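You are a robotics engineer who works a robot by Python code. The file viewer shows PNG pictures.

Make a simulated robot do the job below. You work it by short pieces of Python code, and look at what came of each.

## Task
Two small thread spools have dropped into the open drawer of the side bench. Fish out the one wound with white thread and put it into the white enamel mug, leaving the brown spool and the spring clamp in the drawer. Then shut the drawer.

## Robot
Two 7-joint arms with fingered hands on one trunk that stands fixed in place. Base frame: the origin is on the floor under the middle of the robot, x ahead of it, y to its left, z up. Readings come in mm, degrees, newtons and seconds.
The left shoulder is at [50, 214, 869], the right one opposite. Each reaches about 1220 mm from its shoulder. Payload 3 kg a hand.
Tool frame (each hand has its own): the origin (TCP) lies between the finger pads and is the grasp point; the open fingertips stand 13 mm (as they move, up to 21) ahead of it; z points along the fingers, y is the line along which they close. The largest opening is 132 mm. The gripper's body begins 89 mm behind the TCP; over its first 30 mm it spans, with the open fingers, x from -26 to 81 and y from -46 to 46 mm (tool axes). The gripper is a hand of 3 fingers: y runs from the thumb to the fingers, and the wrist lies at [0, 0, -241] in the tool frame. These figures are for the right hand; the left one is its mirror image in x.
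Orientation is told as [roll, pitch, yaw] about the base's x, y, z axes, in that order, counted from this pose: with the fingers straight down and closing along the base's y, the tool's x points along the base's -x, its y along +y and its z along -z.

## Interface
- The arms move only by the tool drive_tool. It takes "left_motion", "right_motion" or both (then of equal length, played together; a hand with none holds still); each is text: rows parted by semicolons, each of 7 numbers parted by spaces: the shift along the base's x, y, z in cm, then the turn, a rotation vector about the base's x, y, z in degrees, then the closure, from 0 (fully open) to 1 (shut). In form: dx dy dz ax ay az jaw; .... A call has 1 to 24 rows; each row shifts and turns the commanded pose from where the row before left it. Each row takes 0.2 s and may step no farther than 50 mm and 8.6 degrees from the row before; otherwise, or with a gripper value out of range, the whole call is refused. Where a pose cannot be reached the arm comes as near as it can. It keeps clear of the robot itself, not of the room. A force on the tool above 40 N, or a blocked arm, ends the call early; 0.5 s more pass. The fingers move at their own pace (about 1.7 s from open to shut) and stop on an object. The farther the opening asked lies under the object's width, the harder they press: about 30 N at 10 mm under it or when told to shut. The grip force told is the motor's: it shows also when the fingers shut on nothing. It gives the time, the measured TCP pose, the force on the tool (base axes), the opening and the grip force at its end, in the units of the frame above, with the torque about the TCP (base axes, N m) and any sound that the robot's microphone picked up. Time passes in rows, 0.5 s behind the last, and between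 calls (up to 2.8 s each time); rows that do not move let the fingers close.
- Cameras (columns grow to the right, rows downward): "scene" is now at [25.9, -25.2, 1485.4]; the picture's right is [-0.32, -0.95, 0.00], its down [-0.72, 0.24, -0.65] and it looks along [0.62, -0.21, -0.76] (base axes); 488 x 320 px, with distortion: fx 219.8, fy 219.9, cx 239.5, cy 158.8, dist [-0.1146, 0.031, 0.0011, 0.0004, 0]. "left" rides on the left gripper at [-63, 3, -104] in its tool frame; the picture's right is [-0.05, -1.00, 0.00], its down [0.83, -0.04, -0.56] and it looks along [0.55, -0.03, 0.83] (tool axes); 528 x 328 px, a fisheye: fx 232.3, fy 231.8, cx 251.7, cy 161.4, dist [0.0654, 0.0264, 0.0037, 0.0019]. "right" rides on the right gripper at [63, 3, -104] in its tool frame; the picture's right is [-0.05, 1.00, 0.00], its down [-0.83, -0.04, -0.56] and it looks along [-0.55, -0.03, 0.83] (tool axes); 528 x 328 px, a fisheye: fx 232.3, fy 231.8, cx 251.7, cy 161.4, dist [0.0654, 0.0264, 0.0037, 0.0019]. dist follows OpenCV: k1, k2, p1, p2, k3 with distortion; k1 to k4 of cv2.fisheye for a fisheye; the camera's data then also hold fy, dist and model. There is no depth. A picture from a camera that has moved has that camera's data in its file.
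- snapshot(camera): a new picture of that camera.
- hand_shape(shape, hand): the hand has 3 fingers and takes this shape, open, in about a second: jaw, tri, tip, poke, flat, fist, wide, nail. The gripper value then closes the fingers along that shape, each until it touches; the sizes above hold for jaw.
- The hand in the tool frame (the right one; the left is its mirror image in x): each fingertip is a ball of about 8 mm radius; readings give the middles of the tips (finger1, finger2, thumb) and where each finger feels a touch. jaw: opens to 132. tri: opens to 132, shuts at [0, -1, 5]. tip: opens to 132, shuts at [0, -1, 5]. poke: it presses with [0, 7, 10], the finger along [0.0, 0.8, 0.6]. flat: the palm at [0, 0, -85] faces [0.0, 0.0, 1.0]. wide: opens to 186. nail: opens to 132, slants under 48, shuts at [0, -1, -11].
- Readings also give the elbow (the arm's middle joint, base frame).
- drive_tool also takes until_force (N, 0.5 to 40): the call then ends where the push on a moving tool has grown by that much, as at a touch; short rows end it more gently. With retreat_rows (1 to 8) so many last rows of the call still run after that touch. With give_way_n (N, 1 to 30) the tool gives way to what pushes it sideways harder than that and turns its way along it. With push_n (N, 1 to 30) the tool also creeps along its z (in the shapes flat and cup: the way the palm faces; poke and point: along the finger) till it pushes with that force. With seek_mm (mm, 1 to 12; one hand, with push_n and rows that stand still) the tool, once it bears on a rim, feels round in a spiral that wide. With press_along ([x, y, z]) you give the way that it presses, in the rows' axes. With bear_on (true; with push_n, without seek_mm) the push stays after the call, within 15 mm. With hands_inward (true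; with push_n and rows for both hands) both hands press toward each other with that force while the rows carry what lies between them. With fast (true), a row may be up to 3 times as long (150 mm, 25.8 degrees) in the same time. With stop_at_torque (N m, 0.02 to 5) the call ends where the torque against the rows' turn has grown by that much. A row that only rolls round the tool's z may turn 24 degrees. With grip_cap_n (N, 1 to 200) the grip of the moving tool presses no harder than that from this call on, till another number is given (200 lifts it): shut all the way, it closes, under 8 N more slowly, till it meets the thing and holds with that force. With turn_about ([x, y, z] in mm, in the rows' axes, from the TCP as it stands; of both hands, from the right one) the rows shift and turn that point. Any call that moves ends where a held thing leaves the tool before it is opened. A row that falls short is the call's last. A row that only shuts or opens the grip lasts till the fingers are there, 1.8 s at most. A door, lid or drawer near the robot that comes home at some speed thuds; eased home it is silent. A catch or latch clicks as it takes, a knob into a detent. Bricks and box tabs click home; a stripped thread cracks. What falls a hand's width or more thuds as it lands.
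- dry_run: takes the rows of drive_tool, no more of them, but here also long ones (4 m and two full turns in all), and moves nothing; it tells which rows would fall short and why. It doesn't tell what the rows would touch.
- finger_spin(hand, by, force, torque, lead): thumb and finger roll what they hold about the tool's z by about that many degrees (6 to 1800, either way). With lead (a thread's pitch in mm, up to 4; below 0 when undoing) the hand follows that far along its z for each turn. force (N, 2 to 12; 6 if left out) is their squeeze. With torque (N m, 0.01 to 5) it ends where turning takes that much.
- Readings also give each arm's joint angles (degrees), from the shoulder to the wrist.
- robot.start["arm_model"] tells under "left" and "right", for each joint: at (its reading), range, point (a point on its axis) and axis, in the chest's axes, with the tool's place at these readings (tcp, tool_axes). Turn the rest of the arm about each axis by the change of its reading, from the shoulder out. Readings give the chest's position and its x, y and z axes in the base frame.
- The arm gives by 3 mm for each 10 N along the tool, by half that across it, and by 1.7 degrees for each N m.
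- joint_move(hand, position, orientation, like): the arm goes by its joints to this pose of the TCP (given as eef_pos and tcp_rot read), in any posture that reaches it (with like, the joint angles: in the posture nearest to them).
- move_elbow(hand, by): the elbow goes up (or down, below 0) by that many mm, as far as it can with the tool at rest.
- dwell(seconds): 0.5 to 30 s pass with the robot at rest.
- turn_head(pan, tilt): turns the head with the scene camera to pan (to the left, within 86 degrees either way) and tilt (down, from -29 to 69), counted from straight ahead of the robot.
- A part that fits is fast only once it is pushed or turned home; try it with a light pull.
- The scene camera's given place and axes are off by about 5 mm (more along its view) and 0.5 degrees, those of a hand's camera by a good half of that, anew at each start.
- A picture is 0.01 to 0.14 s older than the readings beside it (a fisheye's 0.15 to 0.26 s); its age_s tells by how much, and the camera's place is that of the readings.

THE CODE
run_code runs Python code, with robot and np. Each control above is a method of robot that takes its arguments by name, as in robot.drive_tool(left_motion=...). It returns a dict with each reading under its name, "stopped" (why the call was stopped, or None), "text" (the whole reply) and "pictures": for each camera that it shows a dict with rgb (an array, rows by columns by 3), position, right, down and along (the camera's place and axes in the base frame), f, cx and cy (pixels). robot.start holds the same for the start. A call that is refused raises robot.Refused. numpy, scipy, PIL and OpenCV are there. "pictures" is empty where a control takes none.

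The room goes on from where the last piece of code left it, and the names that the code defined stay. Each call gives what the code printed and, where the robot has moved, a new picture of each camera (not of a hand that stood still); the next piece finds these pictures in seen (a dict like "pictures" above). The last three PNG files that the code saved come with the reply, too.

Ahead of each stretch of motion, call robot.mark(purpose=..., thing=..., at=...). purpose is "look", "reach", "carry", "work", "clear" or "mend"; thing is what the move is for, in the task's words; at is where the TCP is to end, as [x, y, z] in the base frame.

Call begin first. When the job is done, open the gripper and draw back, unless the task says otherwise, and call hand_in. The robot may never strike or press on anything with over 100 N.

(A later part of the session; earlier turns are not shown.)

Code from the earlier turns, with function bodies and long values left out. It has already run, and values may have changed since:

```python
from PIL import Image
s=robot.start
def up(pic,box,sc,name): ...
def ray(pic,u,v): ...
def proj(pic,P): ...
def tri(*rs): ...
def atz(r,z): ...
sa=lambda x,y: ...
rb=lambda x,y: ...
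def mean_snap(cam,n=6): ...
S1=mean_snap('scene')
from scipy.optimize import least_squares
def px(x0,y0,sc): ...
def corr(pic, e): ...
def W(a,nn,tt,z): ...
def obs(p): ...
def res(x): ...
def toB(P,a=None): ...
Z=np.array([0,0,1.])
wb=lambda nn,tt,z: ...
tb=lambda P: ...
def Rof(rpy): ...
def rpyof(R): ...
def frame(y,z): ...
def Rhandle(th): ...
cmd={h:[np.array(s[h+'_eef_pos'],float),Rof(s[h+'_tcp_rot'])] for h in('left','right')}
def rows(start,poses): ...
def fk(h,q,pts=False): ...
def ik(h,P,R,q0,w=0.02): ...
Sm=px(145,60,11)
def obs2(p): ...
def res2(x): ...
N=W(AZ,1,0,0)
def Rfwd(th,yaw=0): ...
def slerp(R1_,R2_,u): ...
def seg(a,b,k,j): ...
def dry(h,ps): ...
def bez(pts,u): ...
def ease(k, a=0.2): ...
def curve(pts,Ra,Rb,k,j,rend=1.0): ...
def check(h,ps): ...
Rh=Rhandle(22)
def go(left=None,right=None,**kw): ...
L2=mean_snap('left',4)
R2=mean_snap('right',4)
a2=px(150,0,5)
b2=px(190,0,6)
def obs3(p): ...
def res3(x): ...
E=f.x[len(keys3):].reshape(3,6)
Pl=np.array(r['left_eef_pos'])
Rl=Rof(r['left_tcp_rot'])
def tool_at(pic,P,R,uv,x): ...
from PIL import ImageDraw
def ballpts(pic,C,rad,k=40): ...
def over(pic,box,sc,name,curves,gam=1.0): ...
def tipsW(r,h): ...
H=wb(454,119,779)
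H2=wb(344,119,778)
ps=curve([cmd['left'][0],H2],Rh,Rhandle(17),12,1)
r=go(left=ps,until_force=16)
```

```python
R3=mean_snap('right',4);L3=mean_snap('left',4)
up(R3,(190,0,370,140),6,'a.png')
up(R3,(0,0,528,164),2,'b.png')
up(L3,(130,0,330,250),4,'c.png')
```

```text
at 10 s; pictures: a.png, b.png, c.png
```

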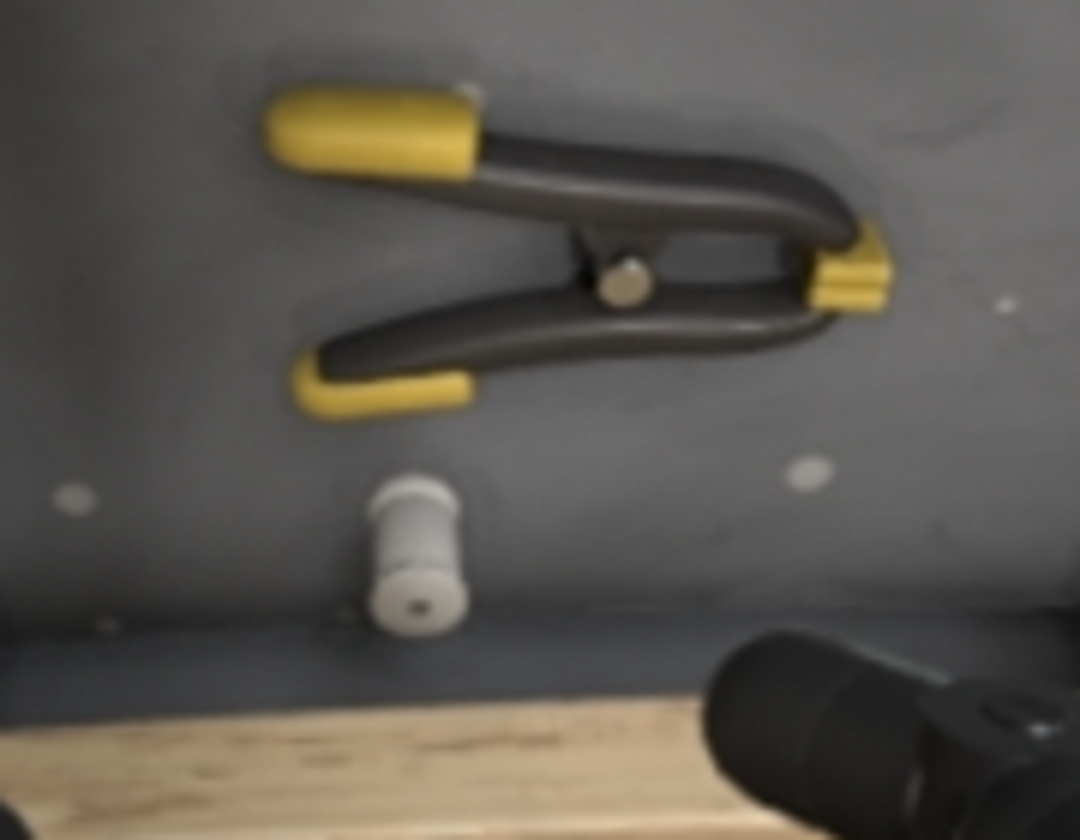

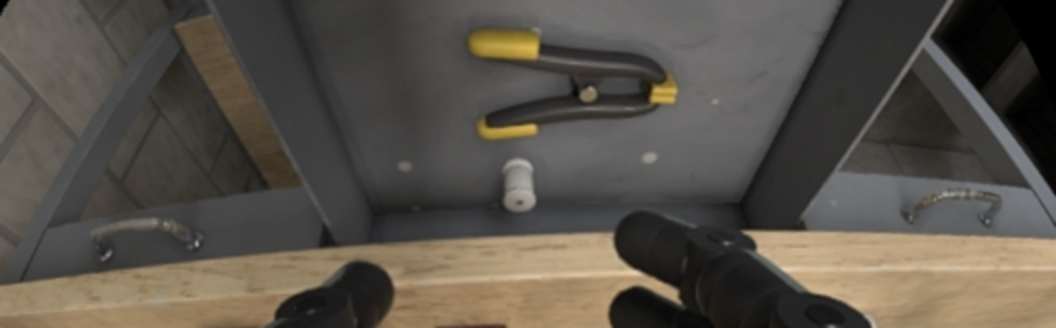

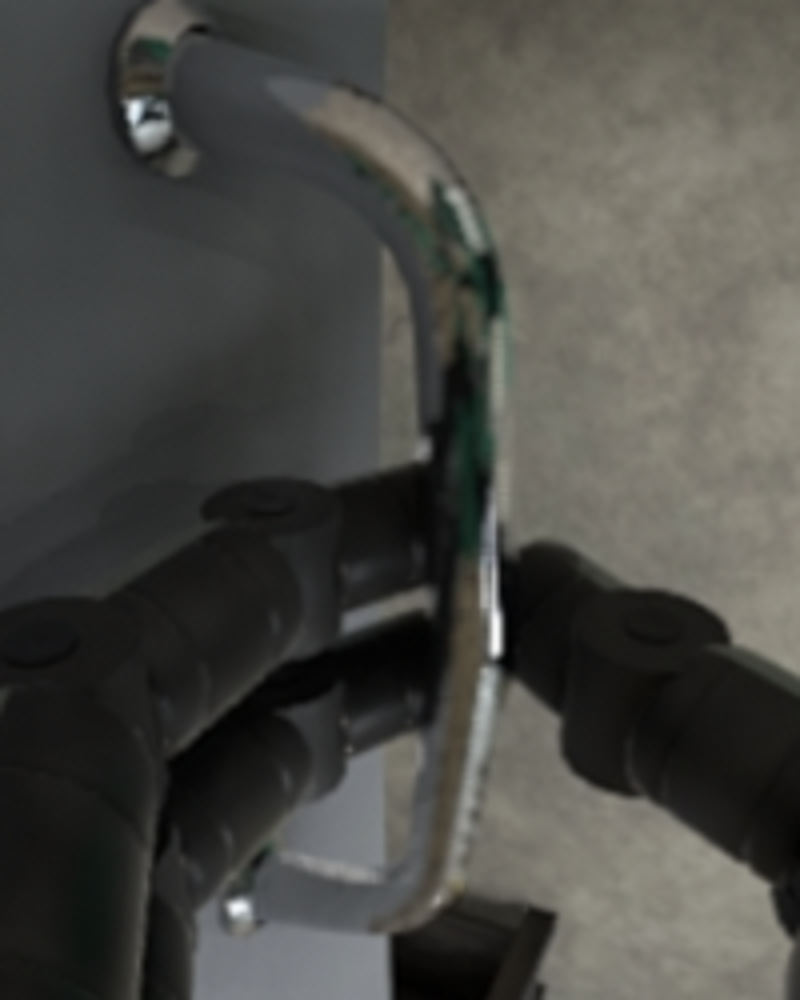

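```python
Rc3=corr(R3,E[1]);Rc2=corr(R2,E[1])
for nme,u2,u3,z in[('s3',(782,568),(809,473),725),('s4',(101,593),(74,499),725),('dot',(961,421),(1005,304),725),('top',(422,698),(419,607),769)]:
    a_=tb(atz(ray(Rc2,*b2(*u2)),z));b_=tb(atz(ray(Rc3,*b2(*u3)),z));print(nme,a_,b_,a_-b_)
print('back',tb(atz(ray(Rc3,*b2(550,610)),725)))
print('flange',tb(atz(ray(Rc3,*b2(369,602)),768)),tb(atz(ray(Rc3,*b2(469,598)),768)))
print('clamp far handle',tb(atz(ray(Rc3,*b2(340,420)),747)),tb(atz(ray(Rc3,*b2(470,403)),747)))
rr=robot.dwell(seconds=0.5) if False else None
```

```text
s3 [867.1 199.4 725. ] [821.  199.1 725. ] [46.1  0.3  0. ]
s4 [865.  -34.4 725. ] [819.  -33.7 725. ] [46.  -0.7  0. ]
dot [797.6 244.1 725. ] [751.3 243.8 725. ] [46.3  0.3  0. ]
top [876.7  73.  769. ] [830.6  72.7 769. ] [46.1  0.3  0. ]
back [886.6 119.8 725. ]
flange [828.4  57.8 768. ] [828.6  87.8 768. ]
clamp far handle [774.3  52.9 747. ] [770.1  88.7 747. ]
at 10 s; pictures: none, as the robot has not moved
```

```python
TH=50;Rg=Rfwd(TH);SP=wb(830.6,73,752);G=SP-Rg[:,2]*3
preG=SP-Rg[:,2]*105
ps=curve([cmd['right'][0],SP-Rg[:,2]*195,preG],cmd['right'][1],Rg,9,.58,rend=.9)
print(check('right',ps))
for P,R,j in ps+[(G,Rg,0)]:
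    e=R.T@(wb(774,73,848)-P);e2=R.T@(wb(774,73,885)-P)
    print(tb(P),'edge in tool',e.round(0),e2.round(0),'cam low',tb(P+R@[81,0,-89]),tb(P+R@[76,0,-96]))
print(dry('right',ps+[(G,Rg,.58),(SP-Rg[:,2]*130,Rg,1)]))
up(S1,(300,0,410,125),8,'a.png');up(S1,(70,0,200,120),8,'b.png')
```

```text
(np.float64(28.4), np.float64(2.9))
[621.3  63.  974.9] edge in tool [-65.  10. 188.] [-84.  10. 156.] cam low [ 505.9   63.  1009. ] [ 506.5   63.  1017.5]
[634.6  65.  954.3] edge in tool [-57.   8. 166.] [-77.   8. 135.] cam low [517.8  65.  983.2] [518.1  65.  991.8]
[650.6  67.1 931. ] edge in tool [-49.   6. 140.] [-71.   6. 111.] cam low [532.5  67.1 953.9] [532.3  67.1 962.5]
[667.4  68.9 908.2] edge in tool [-44.   4. 114.] [-67.   4.  86.] cam low [548.2  68.9 925. ] [547.6  68.9 933.6]
[685.   70.5 886. ] edge in tool [-40.   3.  88.] [-65.   3.  61.] cam low [565.2  70.5 896.7] [564.1  70.5 905.3]
[703.6  71.7 864.6] edge in tool [-38.   1.  62.] [-64.   1.  36.] cam low [583.3  71.7 869.2] [581.8  71.7 877.7]
[723.2  72.6 844.1] edge in tool [-37.   0.  35.] [-64.   0.  11.] cam low [602.9  72.6 842.6] [600.9  72.6 851. ]
[741.1  73.  827.3] edge in tool [-37.   0.  12.] [-65.   0. -12.] cam low [620.9  73.  822.5] [618.7  73.  830.8]
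[750.2  73.  819.5] edge in tool [-37.  -0.  -0.] [-66.  -0. -24.] cam low [629.9  73.  814.7] [627.8  73.  823. ]
[828.3  73.  753.9] edge in tool [ -37.   -0. -102.] [ -66.   -0. -126.] cam low [708.1  73.  749.1] [705.9  73.  757.4]
every row is in reach
at 10 s; pictures: scene, a.png, b.png
```

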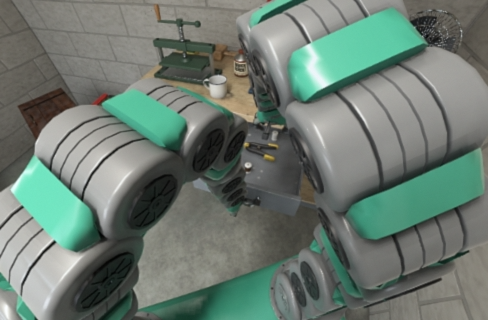

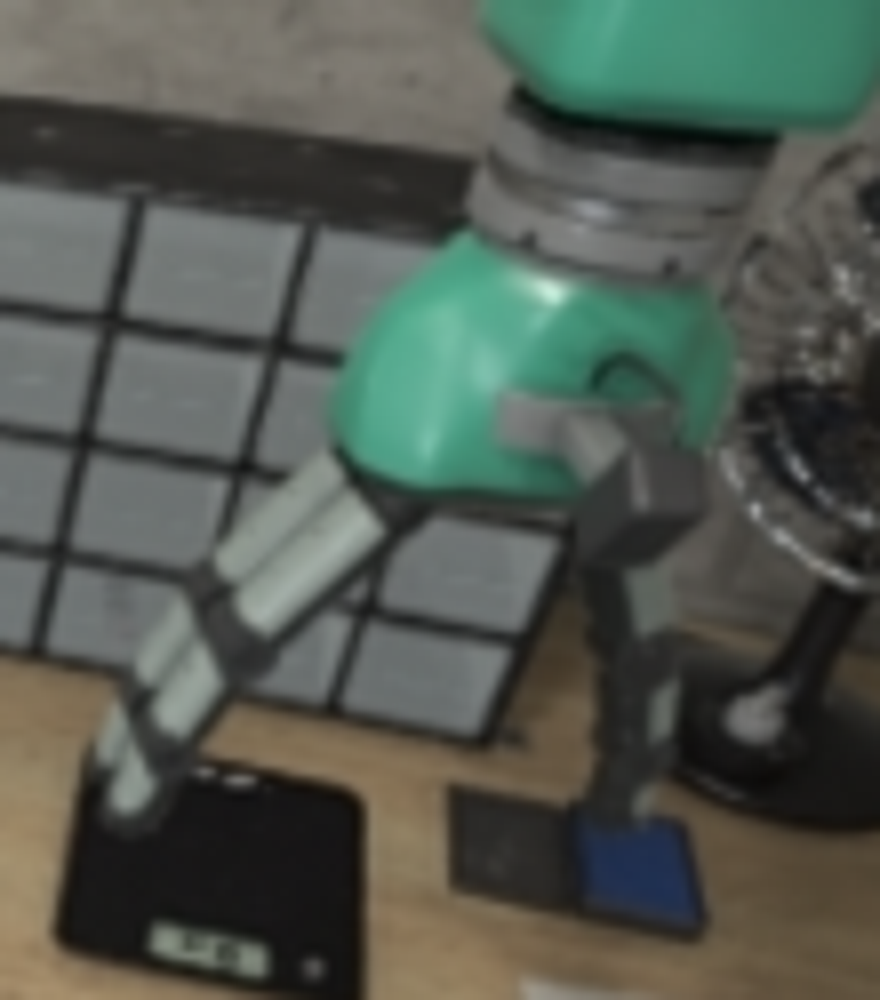

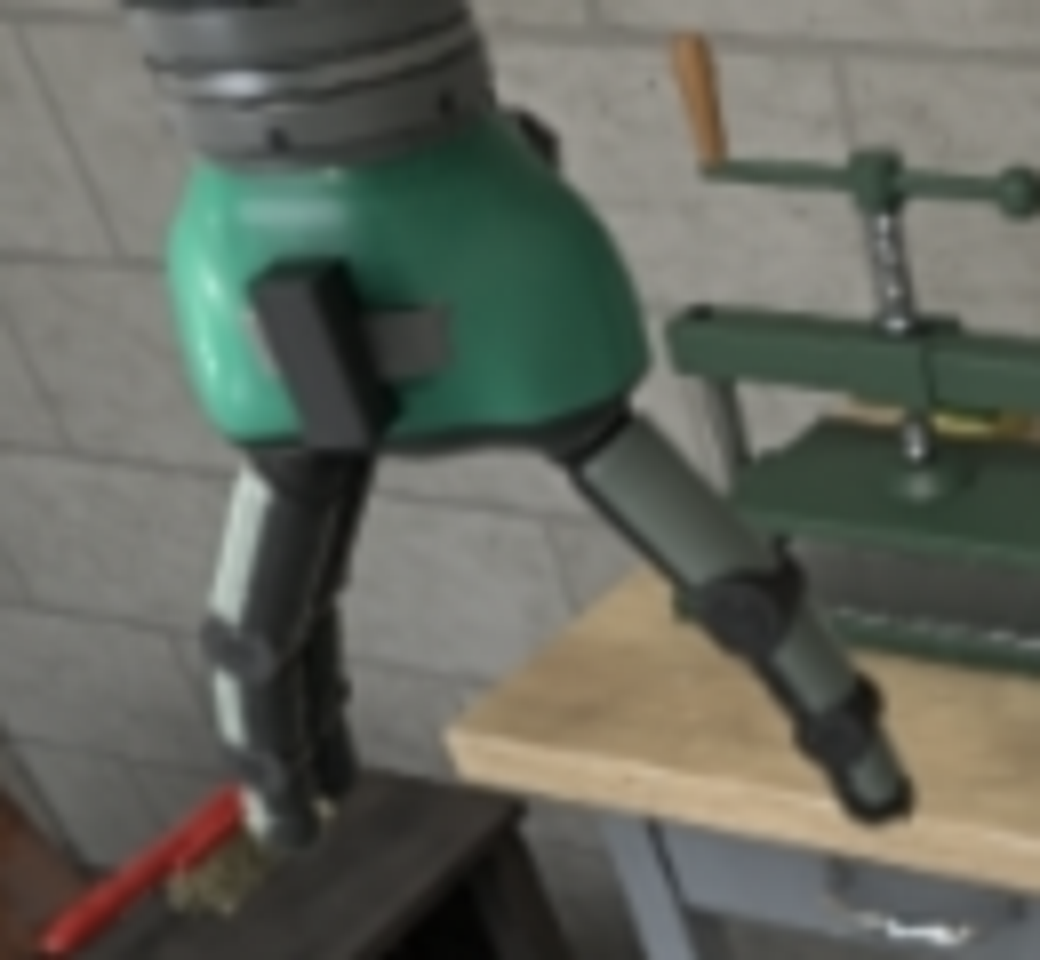

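```python
Sc=corr(S1,E[0])
def tw(r,h,pts):return np.array(r[h+'_eef_pos'])+np.array(pts,float)@Rof(r[h+'_tcp_rot']).T
def rect(x0,x1,y0,y1,z,k=12):
    u=np.linspace(0,1,k);return [[x0+(x1-x0)*a,y,z] for a in u for y in(y0,y1)]+[[x,y0+(y1-y0)*a,z] for a in u for x in(x0,x1)]
for h,box,nm,sg in(('left',(70,0,200,120),'b.png',-1),('right',(300,0,410,125),'a.png',1)):
    cur=[(proj(Sc,tw(s,h,rect(-26,26,-46,46,-89))),'yellow'),(proj(Sc,tw(s,h,[[x,3,-104] for x in np.arange(26,82,4)])),'red'),(proj(Sc,tw(s,h,[[-x,3,-104] for x in np.arange(26,82,4)])),'blue'),
         (proj(Sc,tw(s,h,s[h+'_fingertips'])),'magenta'),(proj(Sc,tw(s,h,[[0,0,z] for z in np.arange(-240,1,10)])),'white')]
    over(S1,box,9,nm,cur,.8)
    print(h,proj(Sc,s['pictures'][h]['position']))
```

```text
left [[136.2  32.8]]
right [[372.4  70.2]]
at 10 s; pictures: b.png, a.png
```

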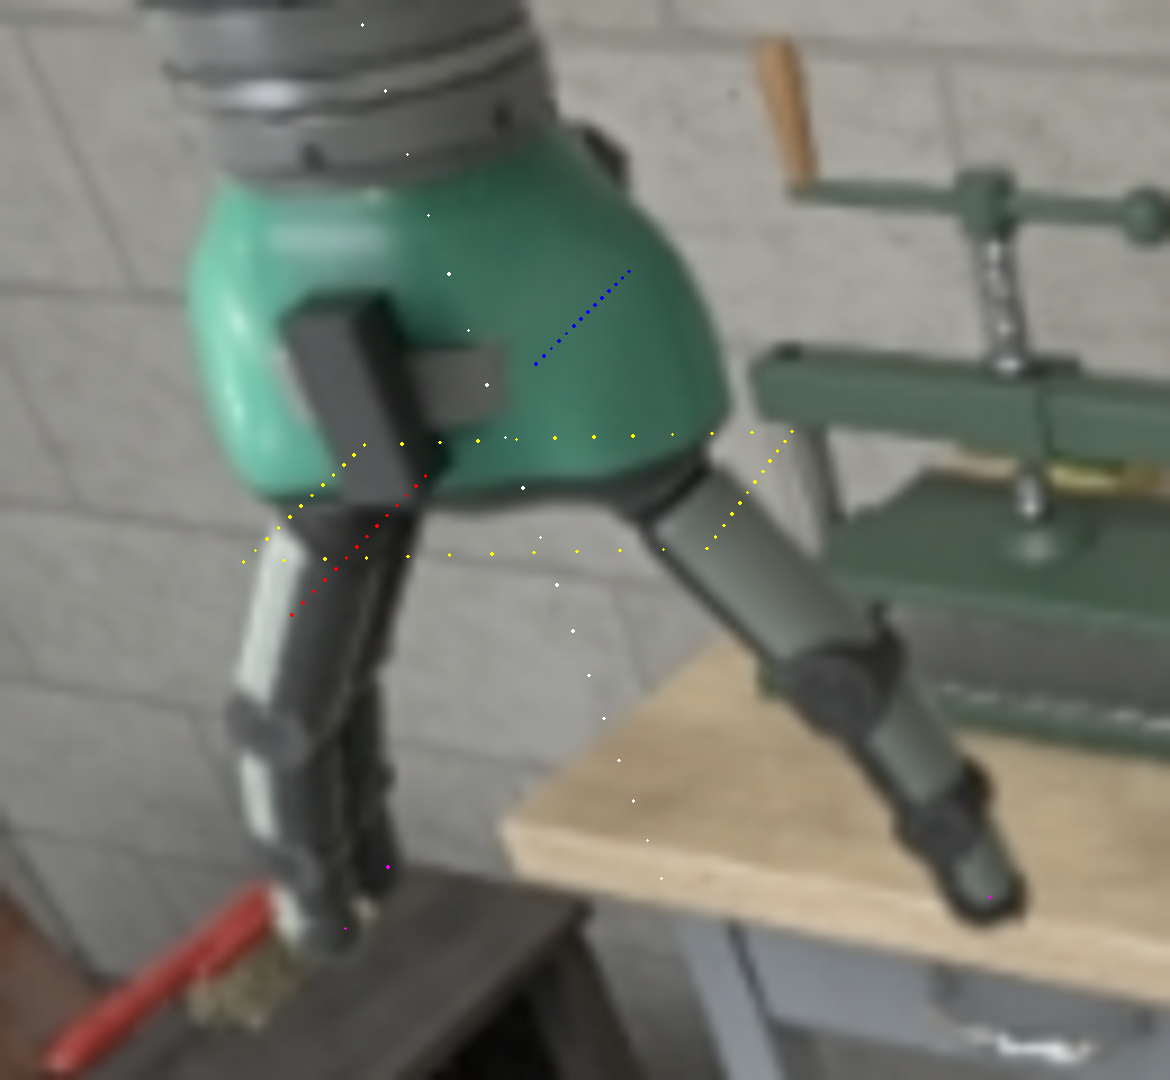

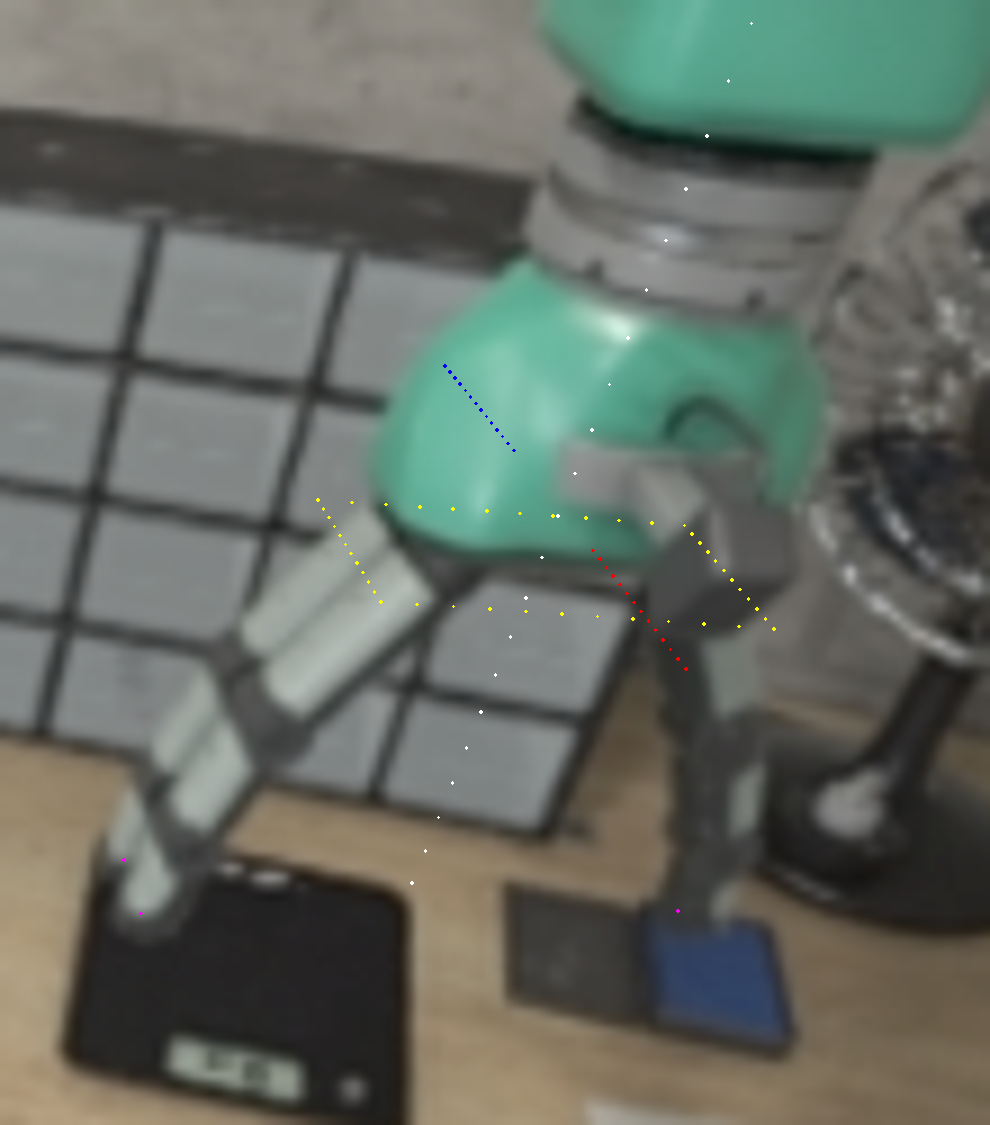

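```python
TH=52;Rg=Rfwd(TH);SP=wb(830.6,73,751);G=SP-Rg[:,2]*5
preG=SP-Rg[:,2]*100
ps=curve([cmd['right'][0],SP-Rg[:,2]*185,preG],cmd['right'][1],Rg,10,.59,rend=.9)
print(check('right',ps),dry('right',ps+[(G,Rg,.59)]))
robot.mark(purpose='reach',thing='white thread spool',at=[float(v) for v in G])
r=go(right=ps)
```

```text
(np.float64(26.4), np.float64(2.9)) every row is in reach
time_s: 13.8
left_eef_pos: [398.4, -147.7, 772.2]
left_tcp_rot: [20.4, -0.2, -126.8]
left_ft_force: [2.2, -0.1, -11.6]
left_torque: [0.03, 0.03, 0.0]
left_gripper_width: 4.5
left_finger_force: 30.0
left_shape: jaw
left_fingertips: [[-12.2, 8.0, 4.6], [11.9, 7.3, 3.9], [-0.3, -7.5, 1.5]]
left_touch: [[-12.6, 5.9, -0.8], [12.6, 5.8, -0.9], [-0.2, -2.7, -3.3]]
left_joint angles: [-48.0, 9.1, -4.0, 34.5, -19.1, -1.9, 35.6]
left_elbow: [256.7, -57.2, 1276.7]
right_eef_pos: [645.2, -390.9, 812.9]
right_tcp_rot: [-0.3, -52.2, -36.5]
right_ft_force: [0.8, 0.8, -0.2]
right_torque: [0.03, 0.0, -0.01]
right_gripper_width: 54.0
right_finger_force: 0.1
right_shape: jaw
right_fingertips: [[12.4, 35.1, 4.9], [-12.1, 35.1, 5.2], [-0.1, -35.1, 4.4]]
right_joint angles: [4.5, 11.9, -9.5, 34.7, 34.9, -13.1, -77.1]
right_elbow: [420.2, -183.2, 1222.4]
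right joints allow a turn about the tool's z of: [320.0, -10.0]
chest position: [0.0, 0.0, 953.9]
chest axes: [[1.0, 0.0, -0.0001], [0.0, 1.0, 0.0], [0.0001, 0.0, 1.0]]
head pan, tilt: [-18.4, 49.3]
left bench [407.7 119.7 772.2] cmd [407.8 119.7 772.5]
right bench [750.9  72.2 812.9] cmd [751.8  73.  812.6]
at 14 s; pictures: scene, right
```

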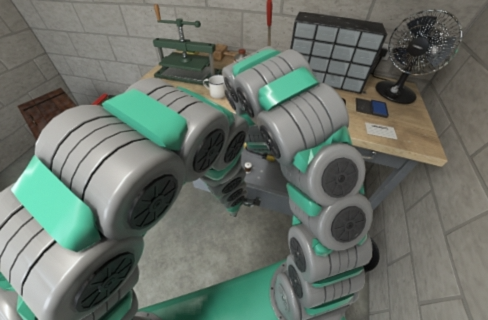

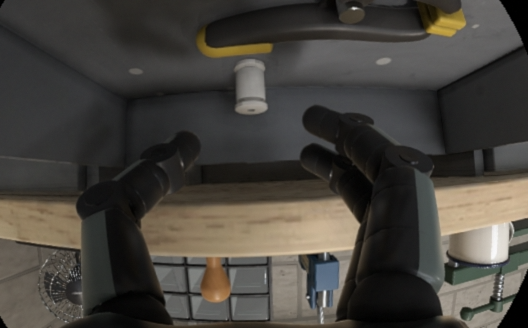

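```python
R4=mean_snap('right',4);Rc4=corr(R4,E[1])
cyl=lambda n_,t_,z_,rad:[wb(n_+rad*np.cos(a),t_+rad*np.sin(a),z_) for a in np.linspace(0,2*np.pi,30)]
edge=lambda n_,z_:[wb(n_,t_,z_) for t_ in np.arange(-100,300,6)]
over(R4,(180,0,400,270),4,'a.png',[(proj(Rc4,cyl(830.6,73,769,15)),'red'),(proj(Rc4,cyl(830.6,73,725,15)),'red'),(proj(Rc4,edge(774,848)),'blue'),(proj(Rc4,edge(774,885)),'blue')],.8)
up(R4,(210,45,300,125),10,'b.png')
up(R4,(420,200,528,300),8,'c.png')
print(tb(R4['position']))
```

```text
[630.6  75.7 825.3]
at 14 s; pictures: a.png, b.png, c.png
```

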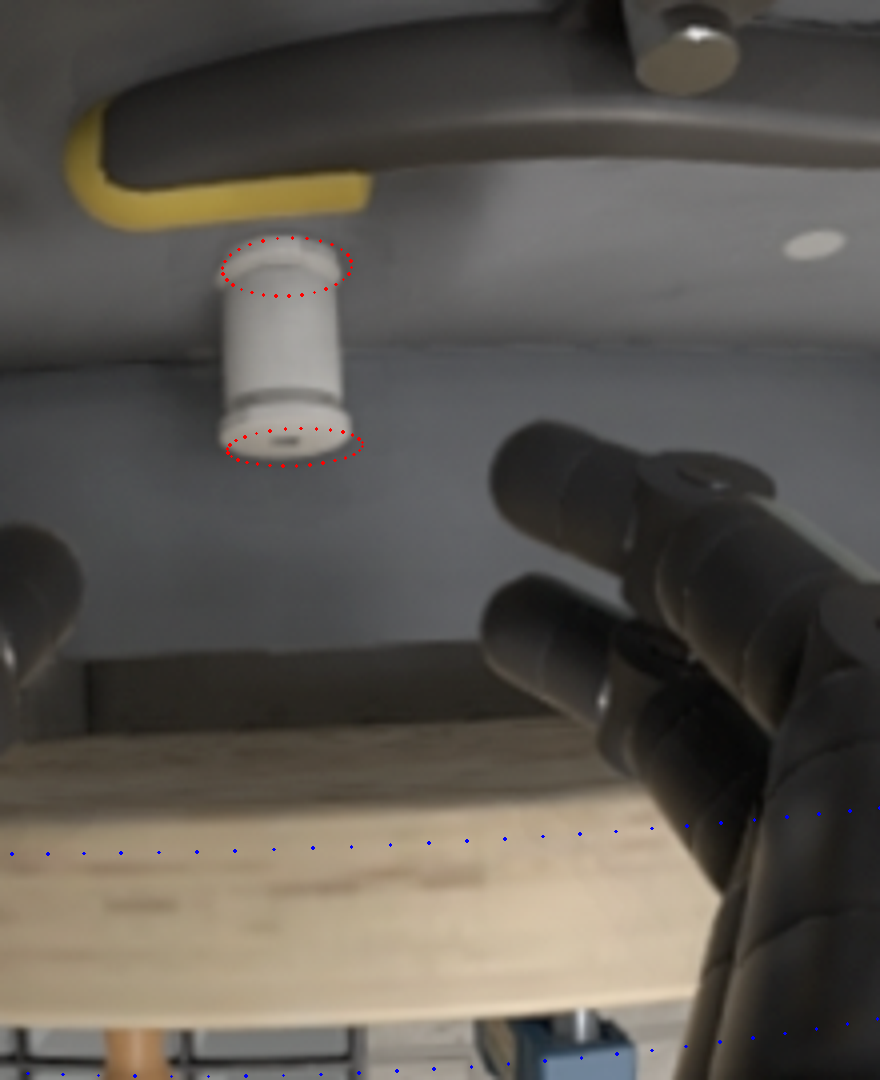

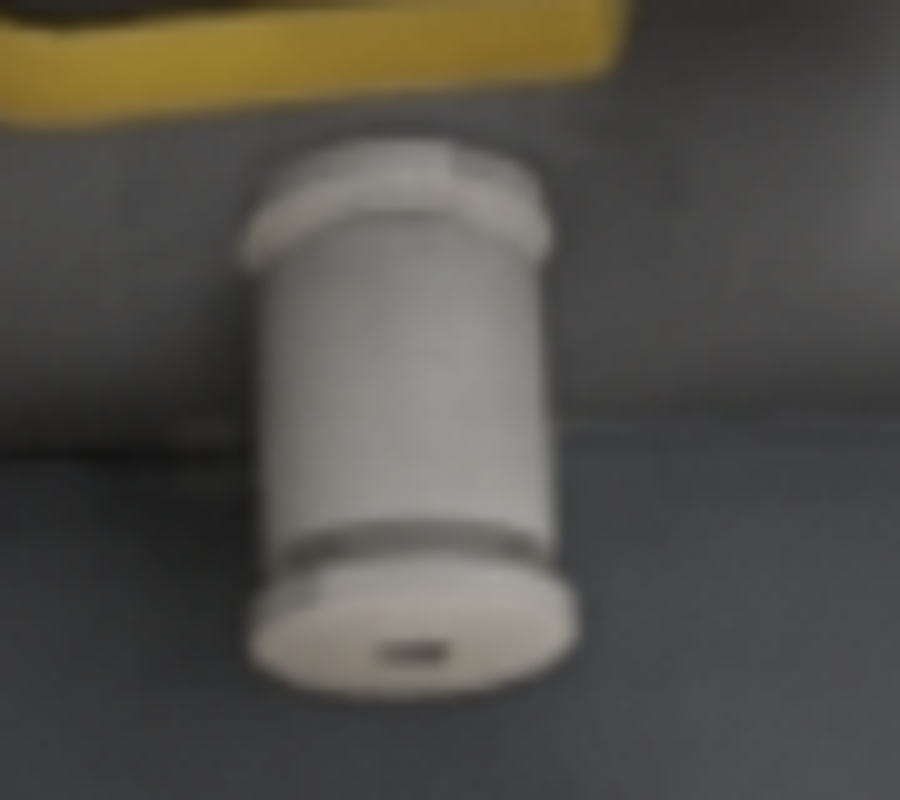

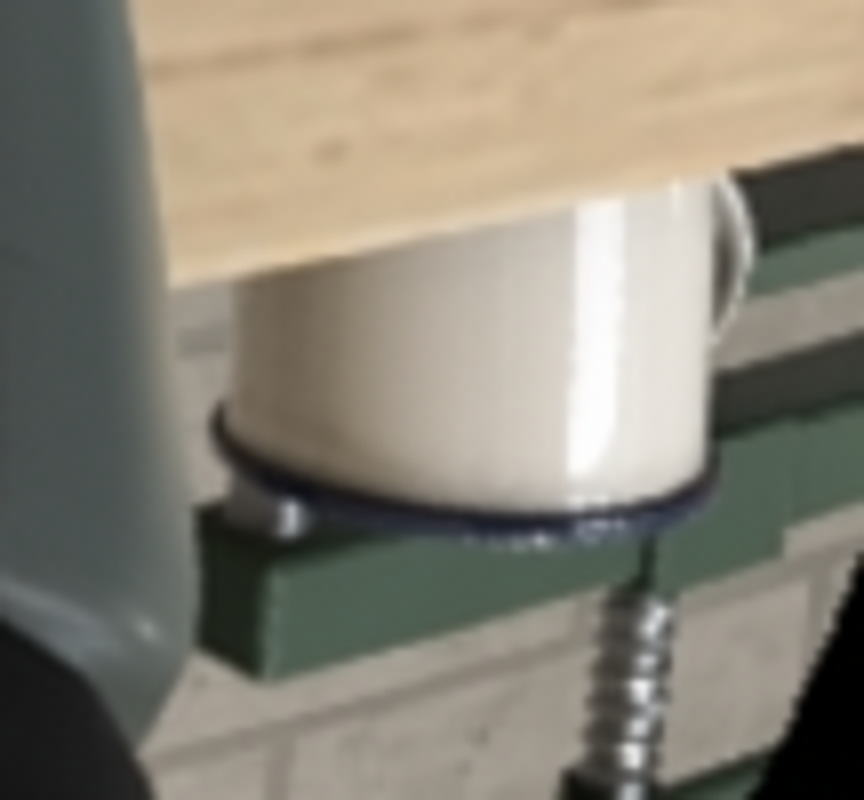

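```python
a4=px(180,0,4);b4=px(210,45,10);c4=px(420,200,8)
def edge2(rs):
    A_=[];b_=[]
    for o,d in rs:
        o=np.array([o@N,o[2]]);d=np.array([d@N,d[2]]);d/=np.linalg.norm(d);m=np.array([-d[1],d[0]]);A_.append(m);b_.append(m@o)
    x=np.linalg.lstsq(np.array(A_),np.array(b_),rcond=None)[0];return x.round(1),(np.array(A_)@x-b_).round(1)
for nm,(ca,cb) in(('corr',(Rc3,Rc4)),('raw',(R3,R4))):
    print(nm)
    print(' bottom edge',edge2([ray(ca,*b2(420,708)),ray(cb,*a4(300,812))]))
    print(' top edge',edge2([ray(ca,150+(660+.5)/6-.5,90+(293+.5)/6-.5),ray(cb,*a4(300,1024))]))
    for k,u3,u4 in[('spool top',b2(419,607),b4(413,652)),('s3',b2(809,473),a4(814,245)),('pivot',b2(626,285),a4(688,65)),('yellow corner',b2(473,400),a4(370,207))]:
        P,e=tri(ray(ca,*u3),ray(cb,*u4));print(' ',k,tb(P),e)
# mug rim: circle fit from the scene camera and the right camera
rimS=[Sm(*q) for q in[(702,222),(899,208),(800,267),(800,165),(740,256),(865,252),(740,178),(865,175)]]
rimR=[c4(*q) for q in[(217,420),(260,475),(340,505),(450,522),(560,525),(660,512),(712,478)]]
def rimres(x,views):
    C=np.array([wb(x[0]+x[3]*np.cos(a),x[1]+x[3]*np.sin(a),x[2]) for a in np.linspace(0,2*np.pi,720)]);out=[]
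    for pic,uvs in views:
        q=proj(pic,C);out+=[np.min(np.linalg.norm(q-uv,axis=1)) for uv in uvs]
    return np.array(out)
f=least_squares(rimres,[884,384,965,41],args=([(Sc,rimS),(Rc4,rimR)],),diff_step=1e-3);print('rim',f.x,f.fun)
```

```text
corr
 bottom edge (array([781.1, 843.1]), array([-0., -0.]))
 top edge (array([780.7, 878.7]), array([0., 0.]))
  spool top [833.7  71.7 766.2] [1.0, 1.0]
  s3 [824.5 201.1 721. ] [0.5, 0.5]
  pivot [733.4 129.1 743.4] [0.4, 0.4]
  yellow corner [772.5  89.  743.1] [0.8, 0.8]
raw
 bottom edge (array([778.1, 840.8]), array([ 0., -0.]))
 top edge (array([778.7, 875.9]), array([0., 0.]))
  spool top [827.9  72.3 765.4] [1.1, 1.1]
  s3 [820.2 200.5 719.6] [0.5, 0.5]
  pivot [729.  128.3 743.9] [0.6, 0.6]
  yellow corner [765.6  89.  744.9] [1.2, 1.2]
rim [895.2 388.2 958.6  43.2] [0.8 0.5 0.3 0.3 0.8 0.1 0.1 0.5 0.2 0.1 0.2 0.2 0.3 0.1 0.5]
at 14 s; pictures: none, as the robot has not moved
```

```python
SP=wb(831.5,72.7,747);G=SP-Rg[:,2]*5
ps=curve([cmd['right'][0],SP-Rg[:,2]*55,G],Rg,Rg,8,.59)
robot.mark(purpose='reach',thing='white thread spool',at=[float(v) for v in G])
r=go(right=ps,until_force=6)
```

```text
time_s: 18.1
left_eef_pos: [398.6, -147.8, 772.0]
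left_tcp_rot: [20.4, -0.2, -126.8]
left_ft_force: [3.7, -0.7, -11.7]
left_torque: [0.0, -0.02, -0.02]
left_gripper_width: 4.5
left_finger_force: 30.2
left_shape: jaw
left_fingertips: [[-12.2, 8.0, 4.6], [11.9, 7.3, 3.9], [-0.3, -7.5, 1.5]]
left_touch: [[-12.0, 6.7, -0.8], [12.8, 5.3, -1.2], [-0.1, -3.1, -2.5]]
left_joint angles: [-48.0, 9.1, -4.0, 34.5, -19.1, -1.9, 35.6]
left_elbow: [258.7, -57.3, 1277.3]
right_eef_pos: [704.7, -436.6, 749.8]
right_tcp_rot: [-0.3, -52.2, -36.5]
right_ft_force: [0.6, 0.0, -1.0]
right_torque: [-0.02, 0.0, -0.03]
right_gripper_width: 54.0
right_finger_force: 0.1
right_shape: jaw
right_fingertips: [[12.4, 35.1, 4.9], [-12.1, 35.1, 5.2], [-0.1, -35.1, 4.4]]
right_joint angles: [13.8, 16.3, -11.7, 30.6, 33.6, -12.6, -78.6]
right_elbow: [472.1, -232.1, 1158.4]
right joints allow a turn about the tool's z of: [310.0, -40.0]
chest position: [0.0, 0.0, 953.9]
chest axes: [[1.0, 0.0, -0.0001], [0.0, 1.0, 0.0], [0.0001, 0.0, 1.0]]
head pan, tilt: [-18.4, 49.3]
left bench [407.9 119.7 772. ] cmd [407.8 119.7 772.5]
right bench [825.9  71.1 749.8] cmd [827.6  72.7 750.1]
at 18 s; pictures: scene, right
```

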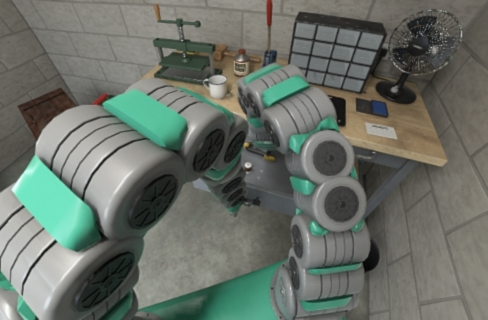

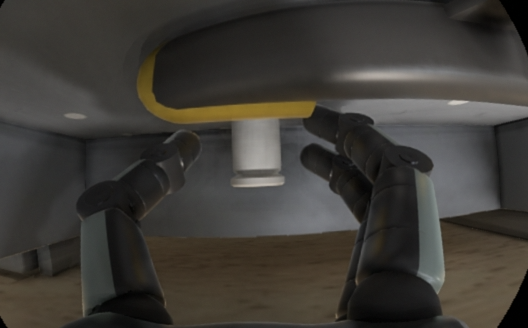

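```python
R5=seen['right'];Rc5=corr(R5,E[1])
P,e=tri(ray(Rc4,*b4(413,652)),ray(Rc5,257.7,185.5));print(tb(P),e,[tb(q) for q in tipsW(r,'right')])
robot.mark(purpose='reach',thing='white thread spool',at=[float(v) for v in G])
r=go(right=[(G,Rg,1)],grip_cap_n=12)
```

```text
[823.9  72.1 768.9] [1.1, 1.1] [array([822.2, 106.2, 736.9]), array([837.5, 106.2, 756.1]), array([829.4,  36. , 747.3])]
time_s: 20.2
left_eef_pos: [398.7, -149.4, 773.0]
left_tcp_rot: [20.4, -0.3, -126.8]
left_ft_force: [4.5, -1.3, -12.0]
left_mean force: [3.81, -1.07, -11.99]
left_torque: [0.06, -0.03, -0.03]
left_gripper_width: 4.4
left_finger_force: 29.8
left_shape: jaw
left_fingertips: [[-12.5, 7.6, 4.8], [11.9, 7.3, 3.9], [-0.3, -7.5, 1.5]]
left_touch: [[-12.5, 6.2, -2.2], [11.6, 5.7, -0.7], [0.1, -3.6, -3.4]]
left_joint angles: [-48.0, 9.2, -4.0, 34.5, -19.1, -1.9, 35.6]
left_elbow: [258.7, -57.3, 1277.3]
right_eef_pos: [704.7, -436.7, 750.3]
right_tcp_rot: [-0.1, -52.1, -36.7]
right_ft_force: [0.0, -1.1, 2.5]
right_mean force: [-0.1, 0.13, 0.21]
right_torque: [0.02, 0.02, -0.01]
right_gripper_width: 11.3
right_finger_force: 11.7
right_shape: jaw
right_fingertips: [[12.0, 13.7, 5.2], [-12.2, 11.6, 4.8], [-0.4, -14.0, 4.3]]
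right_touch: [[14.4, 11.0, 8.2], [-10.6, 8.9, -0.6], [1.2, -8.3, 3.4]]
right_joint angles: [13.8, 16.3, -11.6, 30.6, 33.5, -12.7, -78.6]
right_elbow: [473.7, -228.9, 1158.8]
right joints allow a turn about the tool's z of: [310.0, -40.0]
chest position: [0.0, 0.0, 953.9]
chest axes: [[1.0, 0.0, -0.0001], [0.0, 1.0, 0.0], [0.0001, 0.0, 1.0]]
head pan, tilt: [-18.4, 49.3]
left bench [409.  118.5 773. ] cmd [407.8 119.7 772.5]
right bench [826.   71.  750.3] cmd [827.6  72.7 750.1]
at 20 s; pictures: scene, right
```

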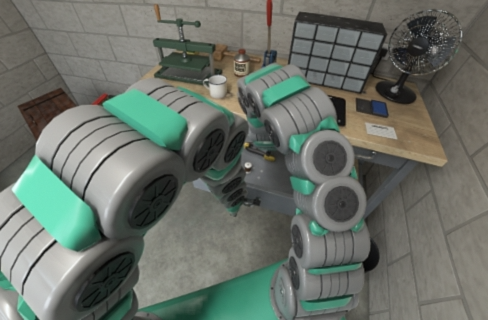

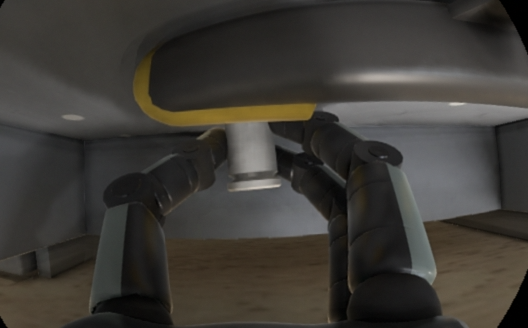

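```python
R6=mean_snap('right',5);Rc6=corr(R6,E[1])
over(R6,(185,95,330,205),8,'a.png',[(proj(Rc6,ballpts(Rc6,C,8)),'red') for C in tipsW(r,'right')]+[(proj(Rc6,tw(r,'right',r['right_touch'])),'yellow')],.55)
over(R5,(185,95,330,205),8,'b.png',[],.55)
print(robot.snapshot(camera='right')['text'])
```

```text
taken
at 20 s; pictures: a.png, b.png
```

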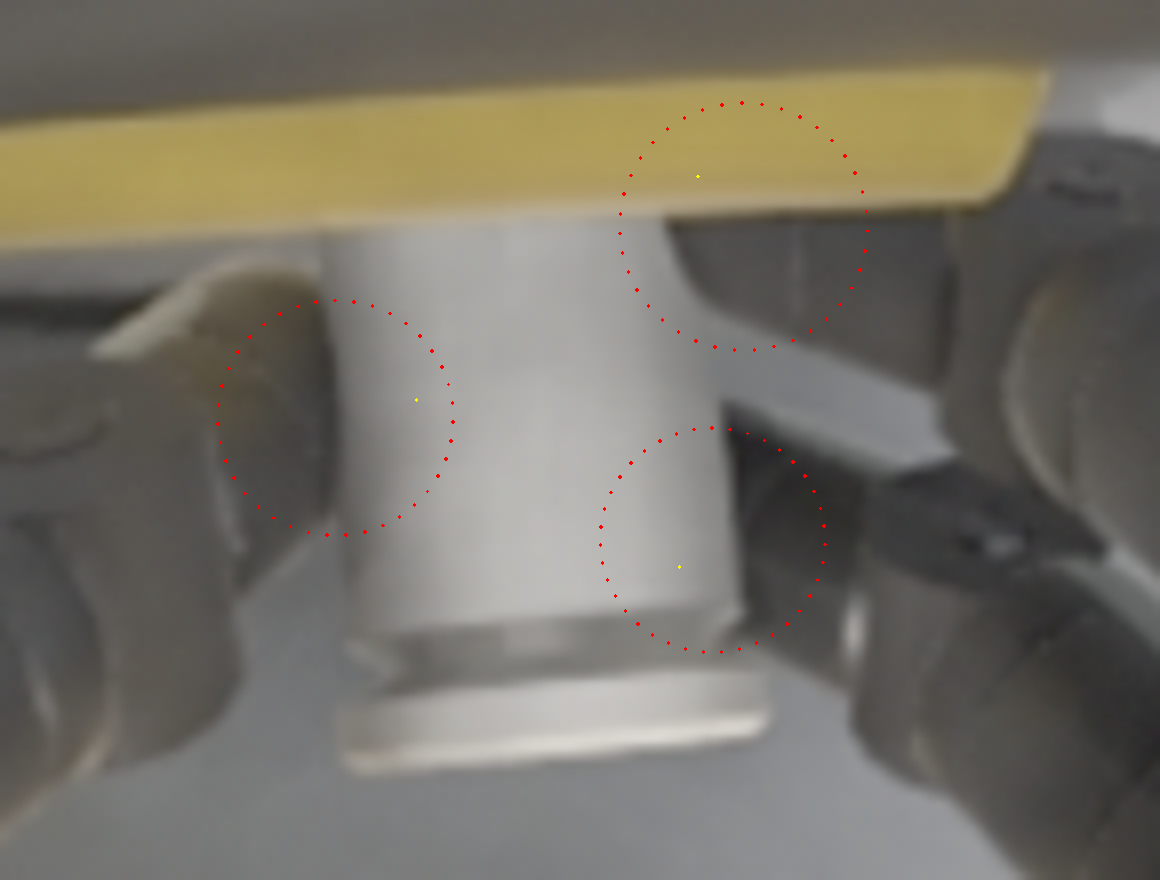

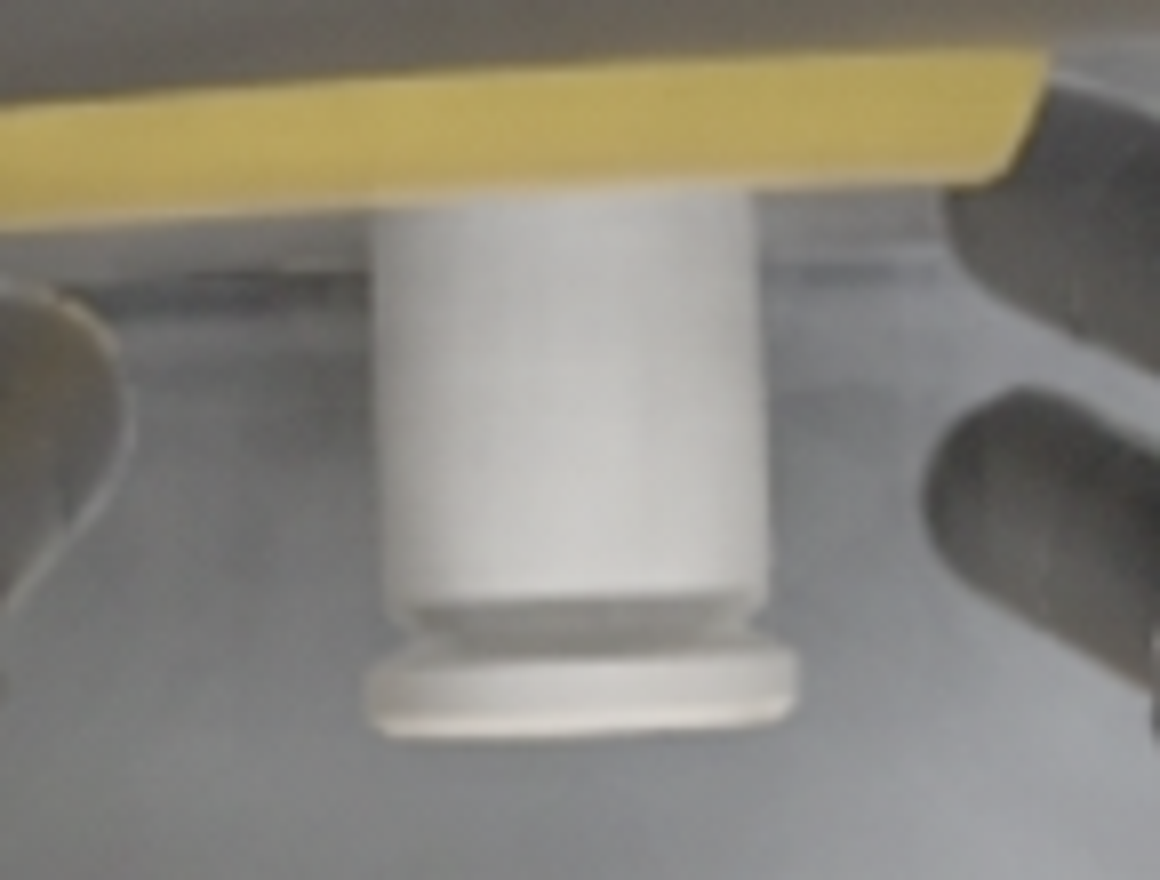

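```python
def path(points,Rfun,k,j,a=0.2):
    P=np.array(points);L=np.r_[0,np.cumsum(np.linalg.norm(np.diff(P,axis=0),axis=1))]
    return [(np.array([np.interp(e*L[-1],L,P[:,i]) for i in range(3)]),Rfun(e*L[-1],L[-1]),j) for e in ease(k,a)]
us=np.linspace(0,1,60)
Rm=Rfwd(42,34);MUG=wb(895,388,959)
above=MUG+Z*58-Rm[:,2]*5
ex=G+Z*3-Rg[:,2]*85
pts=[bez([G,G+Z*6-Rg[:,2]*4,G+Z*3-Rg[:,2]*30,ex],u) for u in us]+[bez([ex,ex-Rg[:,2]*90,wb(690,150,1040),wb(830,340,1055),above],u) for u in us[1:]]
sm=lambda x:(lambda v:v*v*(3-2*v))(min(1,max(0,x)))
ps=path(pts,lambda l,L:slerp(Rg,Rm,sm((l-90)/(L-130))),24,1,a=.3)
print(check('right',ps),dry('right',ps))
for P,R,j in ps:
    Rs_=R@Rg.T;c=P+R[:,2]*5
    front=[tb(c+Rs_@(N*15+Z*dz)) for dz in(19,-26)]
    print(tb(P),'spool far top/bottom',front[0],front[1],'near bottom',tb(c+Rs_@(-N*15-Z*26)),'edge',(R.T@(wb(780,tb(P)[1],842)-P)).round(0))
```

```text
(np.float64(31.8), np.float64(3.7)) every row is in reach
[822.8  72.7 756.6] spool far top/bottom [841.7  72.7 772.5] [841.7  72.7 727.5] near bottom [811.7  72.7 727.5] edge [-41.  -0. -86.]
[814.   72.7 764.3] spool far top/bottom [833.   72.7 780.3] [833.   72.7 735.3] near bottom [803.   72.7 735.3] edge [-40.  -0. -75.]
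[802.   72.7 773.7] spool far top/bottom [821.   72.7 789.6] [821.   72.7 744.6] near bottom [791.   72.7 744.6] edge [-40.  -0. -59.]
[787.1  72.7 785. ] spool far top/bottom [806.   72.7 801. ] [806.   72.7 756. ] near bottom [776.   72.7 756. ] edge [-41.  -0. -41.]
[769.4  72.7 798.6] spool far top/bottom [788.3  72.7 814.5] [788.3  72.7 769.5] near bottom [758.3  72.7 769.5] edge [-41.  -0. -18.]
[749.9  73.5 815.5] spool far top/bottom [768.9  73.5 831.4] [768.9  73.5 786.4] near bottom [738.9  73.5 786.4] edge [-39.  -0.   7.]
[733.9  79.1 839.3] spool far top/bottom [752.9  79.4 855.1] [752.7  79.3 810.1] near bottom [722.7  78.9 810.2] edge [-31.  -1.  35.]
[723.6  90.2 867.2] spool far top/bottom [742.7  91.  882.9] [742.2  90.8 837.9] near bottom [712.2  89.6 838.3] edge [-16.  -2.  60.]
[719.3 105.2 894.9] spool far top/bottom [738.5 106.9 910.3] [737.5 106.6 865.3] near bottom [707.6 104.1 866. ] edge [ 3. -5. 80.]
[719.8 123.4 921. ] spool far top/bottom [739.1 126.1 936.2] [737.5 125.5 891.2] near bottom [707.8 121.6 892.3] edge [22. -7. 97.]
[724.3 144.  944.8] spool far top/bottom [743.7 147.8 959.7] [741.4 146.9 914.8] near bottom [712.  141.3 916.4] edge [ 42.  -9. 109.]
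[732.2 166.3 966. ] spool far top/bottom [751.6 171.4 980.5] [748.6 170.1 935.7] near bottom [719.6 162.8 937.8] edge [ 61. -10. 118.]
[742.9 190.  984.4] spool far top/bottom [762.2 196.4 998.5] [758.5 194.6 953.7] near bottom [730.  185.5 956.5] edge [ 80.  -9. 123.]
[755.9 214.6 999.9] spool far top/bottom [ 775.   222.3 1013.7] [770.6 220.  968.9] near bottom [742.8 209.1 972.2] edge [ 97.  -7. 126.]
[ 770.9  239.8 1012.5] spool far top/bottom [ 789.7  248.6 1025.9] [784.7 245.8 981.2] near bottom [757.7 233.4 985. ] edge [114.  -2. 127.]
[ 787.5  265.1 1022.2] spool far top/bottom [ 806.   275.  1035.2] [800.5 271.7 990.7] near bottom [774.2 257.9 995. ] edge [129.   5. 125.]
[ 805.5  290.5 1029. ] spool far top/bottom [ 823.7  301.3 1041.7] [817.8 297.5 997.3] near bottom [ 792.2  282.6 1001.9] edge [144.  14. 122.]
[ 823.2  313.6 1032.6] spool far top/bottom [ 841.2  325.  1045.2] [ 835.   321.  1000.8] near bottom [ 809.9  305.2 1005.7] edge [156.  23. 116.]
[ 839.6  333.6 1033.6] spool far top/bottom [ 857.4  345.4 1046. ] [ 851.   341.1 1001.7] near bottom [ 826.4  324.8 1006.8] edge [165.  33. 109.]
[ 854.3  350.3 1032.6] spool far top/bottom [ 872.1  362.2 1045. ] [ 865.6  357.9 1000.6] near bottom [ 841.1  341.4 1005.8] edge [173.  42. 100.]
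[ 867.2  363.7 1030.2] spool far top/bottom [ 884.9  375.7 1042.6] [878.4 371.4 998.3] near bottom [ 853.9  354.8 1003.5] edge [180.  49.  92.]
[ 877.9  374.1 1027.1] spool far top/bottom [ 895.6  386.1 1039.5] [889.1 381.7 995.1] near bottom [ 864.7  365.2 1000.4] edge [184.  55.  83.]
[ 886.3  381.4 1023.7] spool far top/bottom [ 904.   393.4 1036.1] [897.6 389.  991.7] near bottom [873.1 372.5 997. ] edge [187.  59.  76.]
[ 892.2  386.1 1020.7] spool far top/bottom [ 910.   398.1 1033.1] [903.5 393.7 988.8] near bottom [879.  377.2 994. ] edge [189.  63.  71.]
at 20 s; pictures: scene
```

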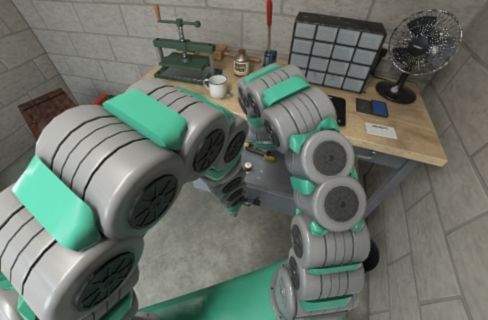

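```python
robot.mark(purpose='carry',thing='white thread spool',at=[float(v) for v in MUG+Z*10])
r=go(right=ps)
```

```text
time_s: 25.5
left_eef_pos: [398.8, -149.5, 772.5]
left_tcp_rot: [20.4, -0.2, -126.8]
left_ft_force: [3.9, -1.7, -13.4]
left_torque: [-0.03, -0.01, -0.04]
left_gripper_width: 3.9
left_finger_force: 30.1
left_shape: jaw
left_fingertips: [[-12.5, 7.6, 4.8], [11.9, 7.3, 3.9], [0.3, -5.9, 2.2]]
left_touch: [[-12.5, 5.6, -2.3], [12.2, 5.8, -1.6], [0.0, -2.2, -3.6]]
left_joint angles: [-48.0, 9.2, -4.1, 34.5, -19.1, -1.9, 35.6]
left_elbow: [258.7, -57.3, 1277.3]
right_eef_pos: [946.9, -224.8, 1019.1]
right_tcp_rot: [-0.3, -42.0, -2.4]
right_ft_force: [-0.3, 0.4, -1.1]
right_torque: [-0.01, 0.0, 0.02]
right_gripper_width: 10.4
right_finger_force: 8.5
right_shape: jaw
right_fingertips: [[12.0, 13.7, 5.2], [-11.1, 10.7, 4.0], [-0.3, -13.3, 3.1]]
right_touch: [[11.4, 11.6, 10.0], [-10.5, 14.6, -7.7], [2.2, -6.1, 2.9]]
right_joint angles: [18.7, 17.6, -13.0, 9.7, 11.4, 14.6, -84.4]
right_elbow: [506.6, -215.4, 1279.6]
right joints allow a turn about the tool's z of: [250.0, -100.0]
chest position: [0.0, 0.0, 953.9]
chest axes: [[1.0, 0.0, -0.0002], [0.0, 1.0, 0.0001], [0.0002, -0.0001, 1.0]]
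head pan, tilt: [-18.4, 49.3]
left bench [409.1 118.5 772.5] cmd [407.8 119.7 772.5]
right bench [ 893.5  385.7 1019.1] cmd [ 892.2  386.1 1020.7]
at 25 s; pictures: scene, right
```

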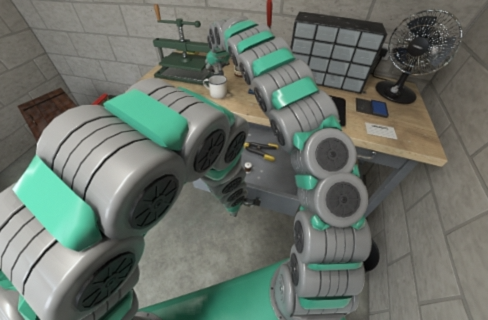

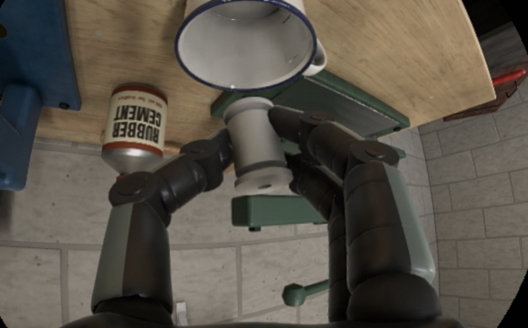

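```python
R7=mean_snap('right',4);Rc7=corr(R7,E[1])
over(R7,(160,0,340,200),5,'a.png',[(proj(Rc7,cyl(895,388,959,43)),'red')],.8)
```

```text
at 25 s; pictures: a.png
```

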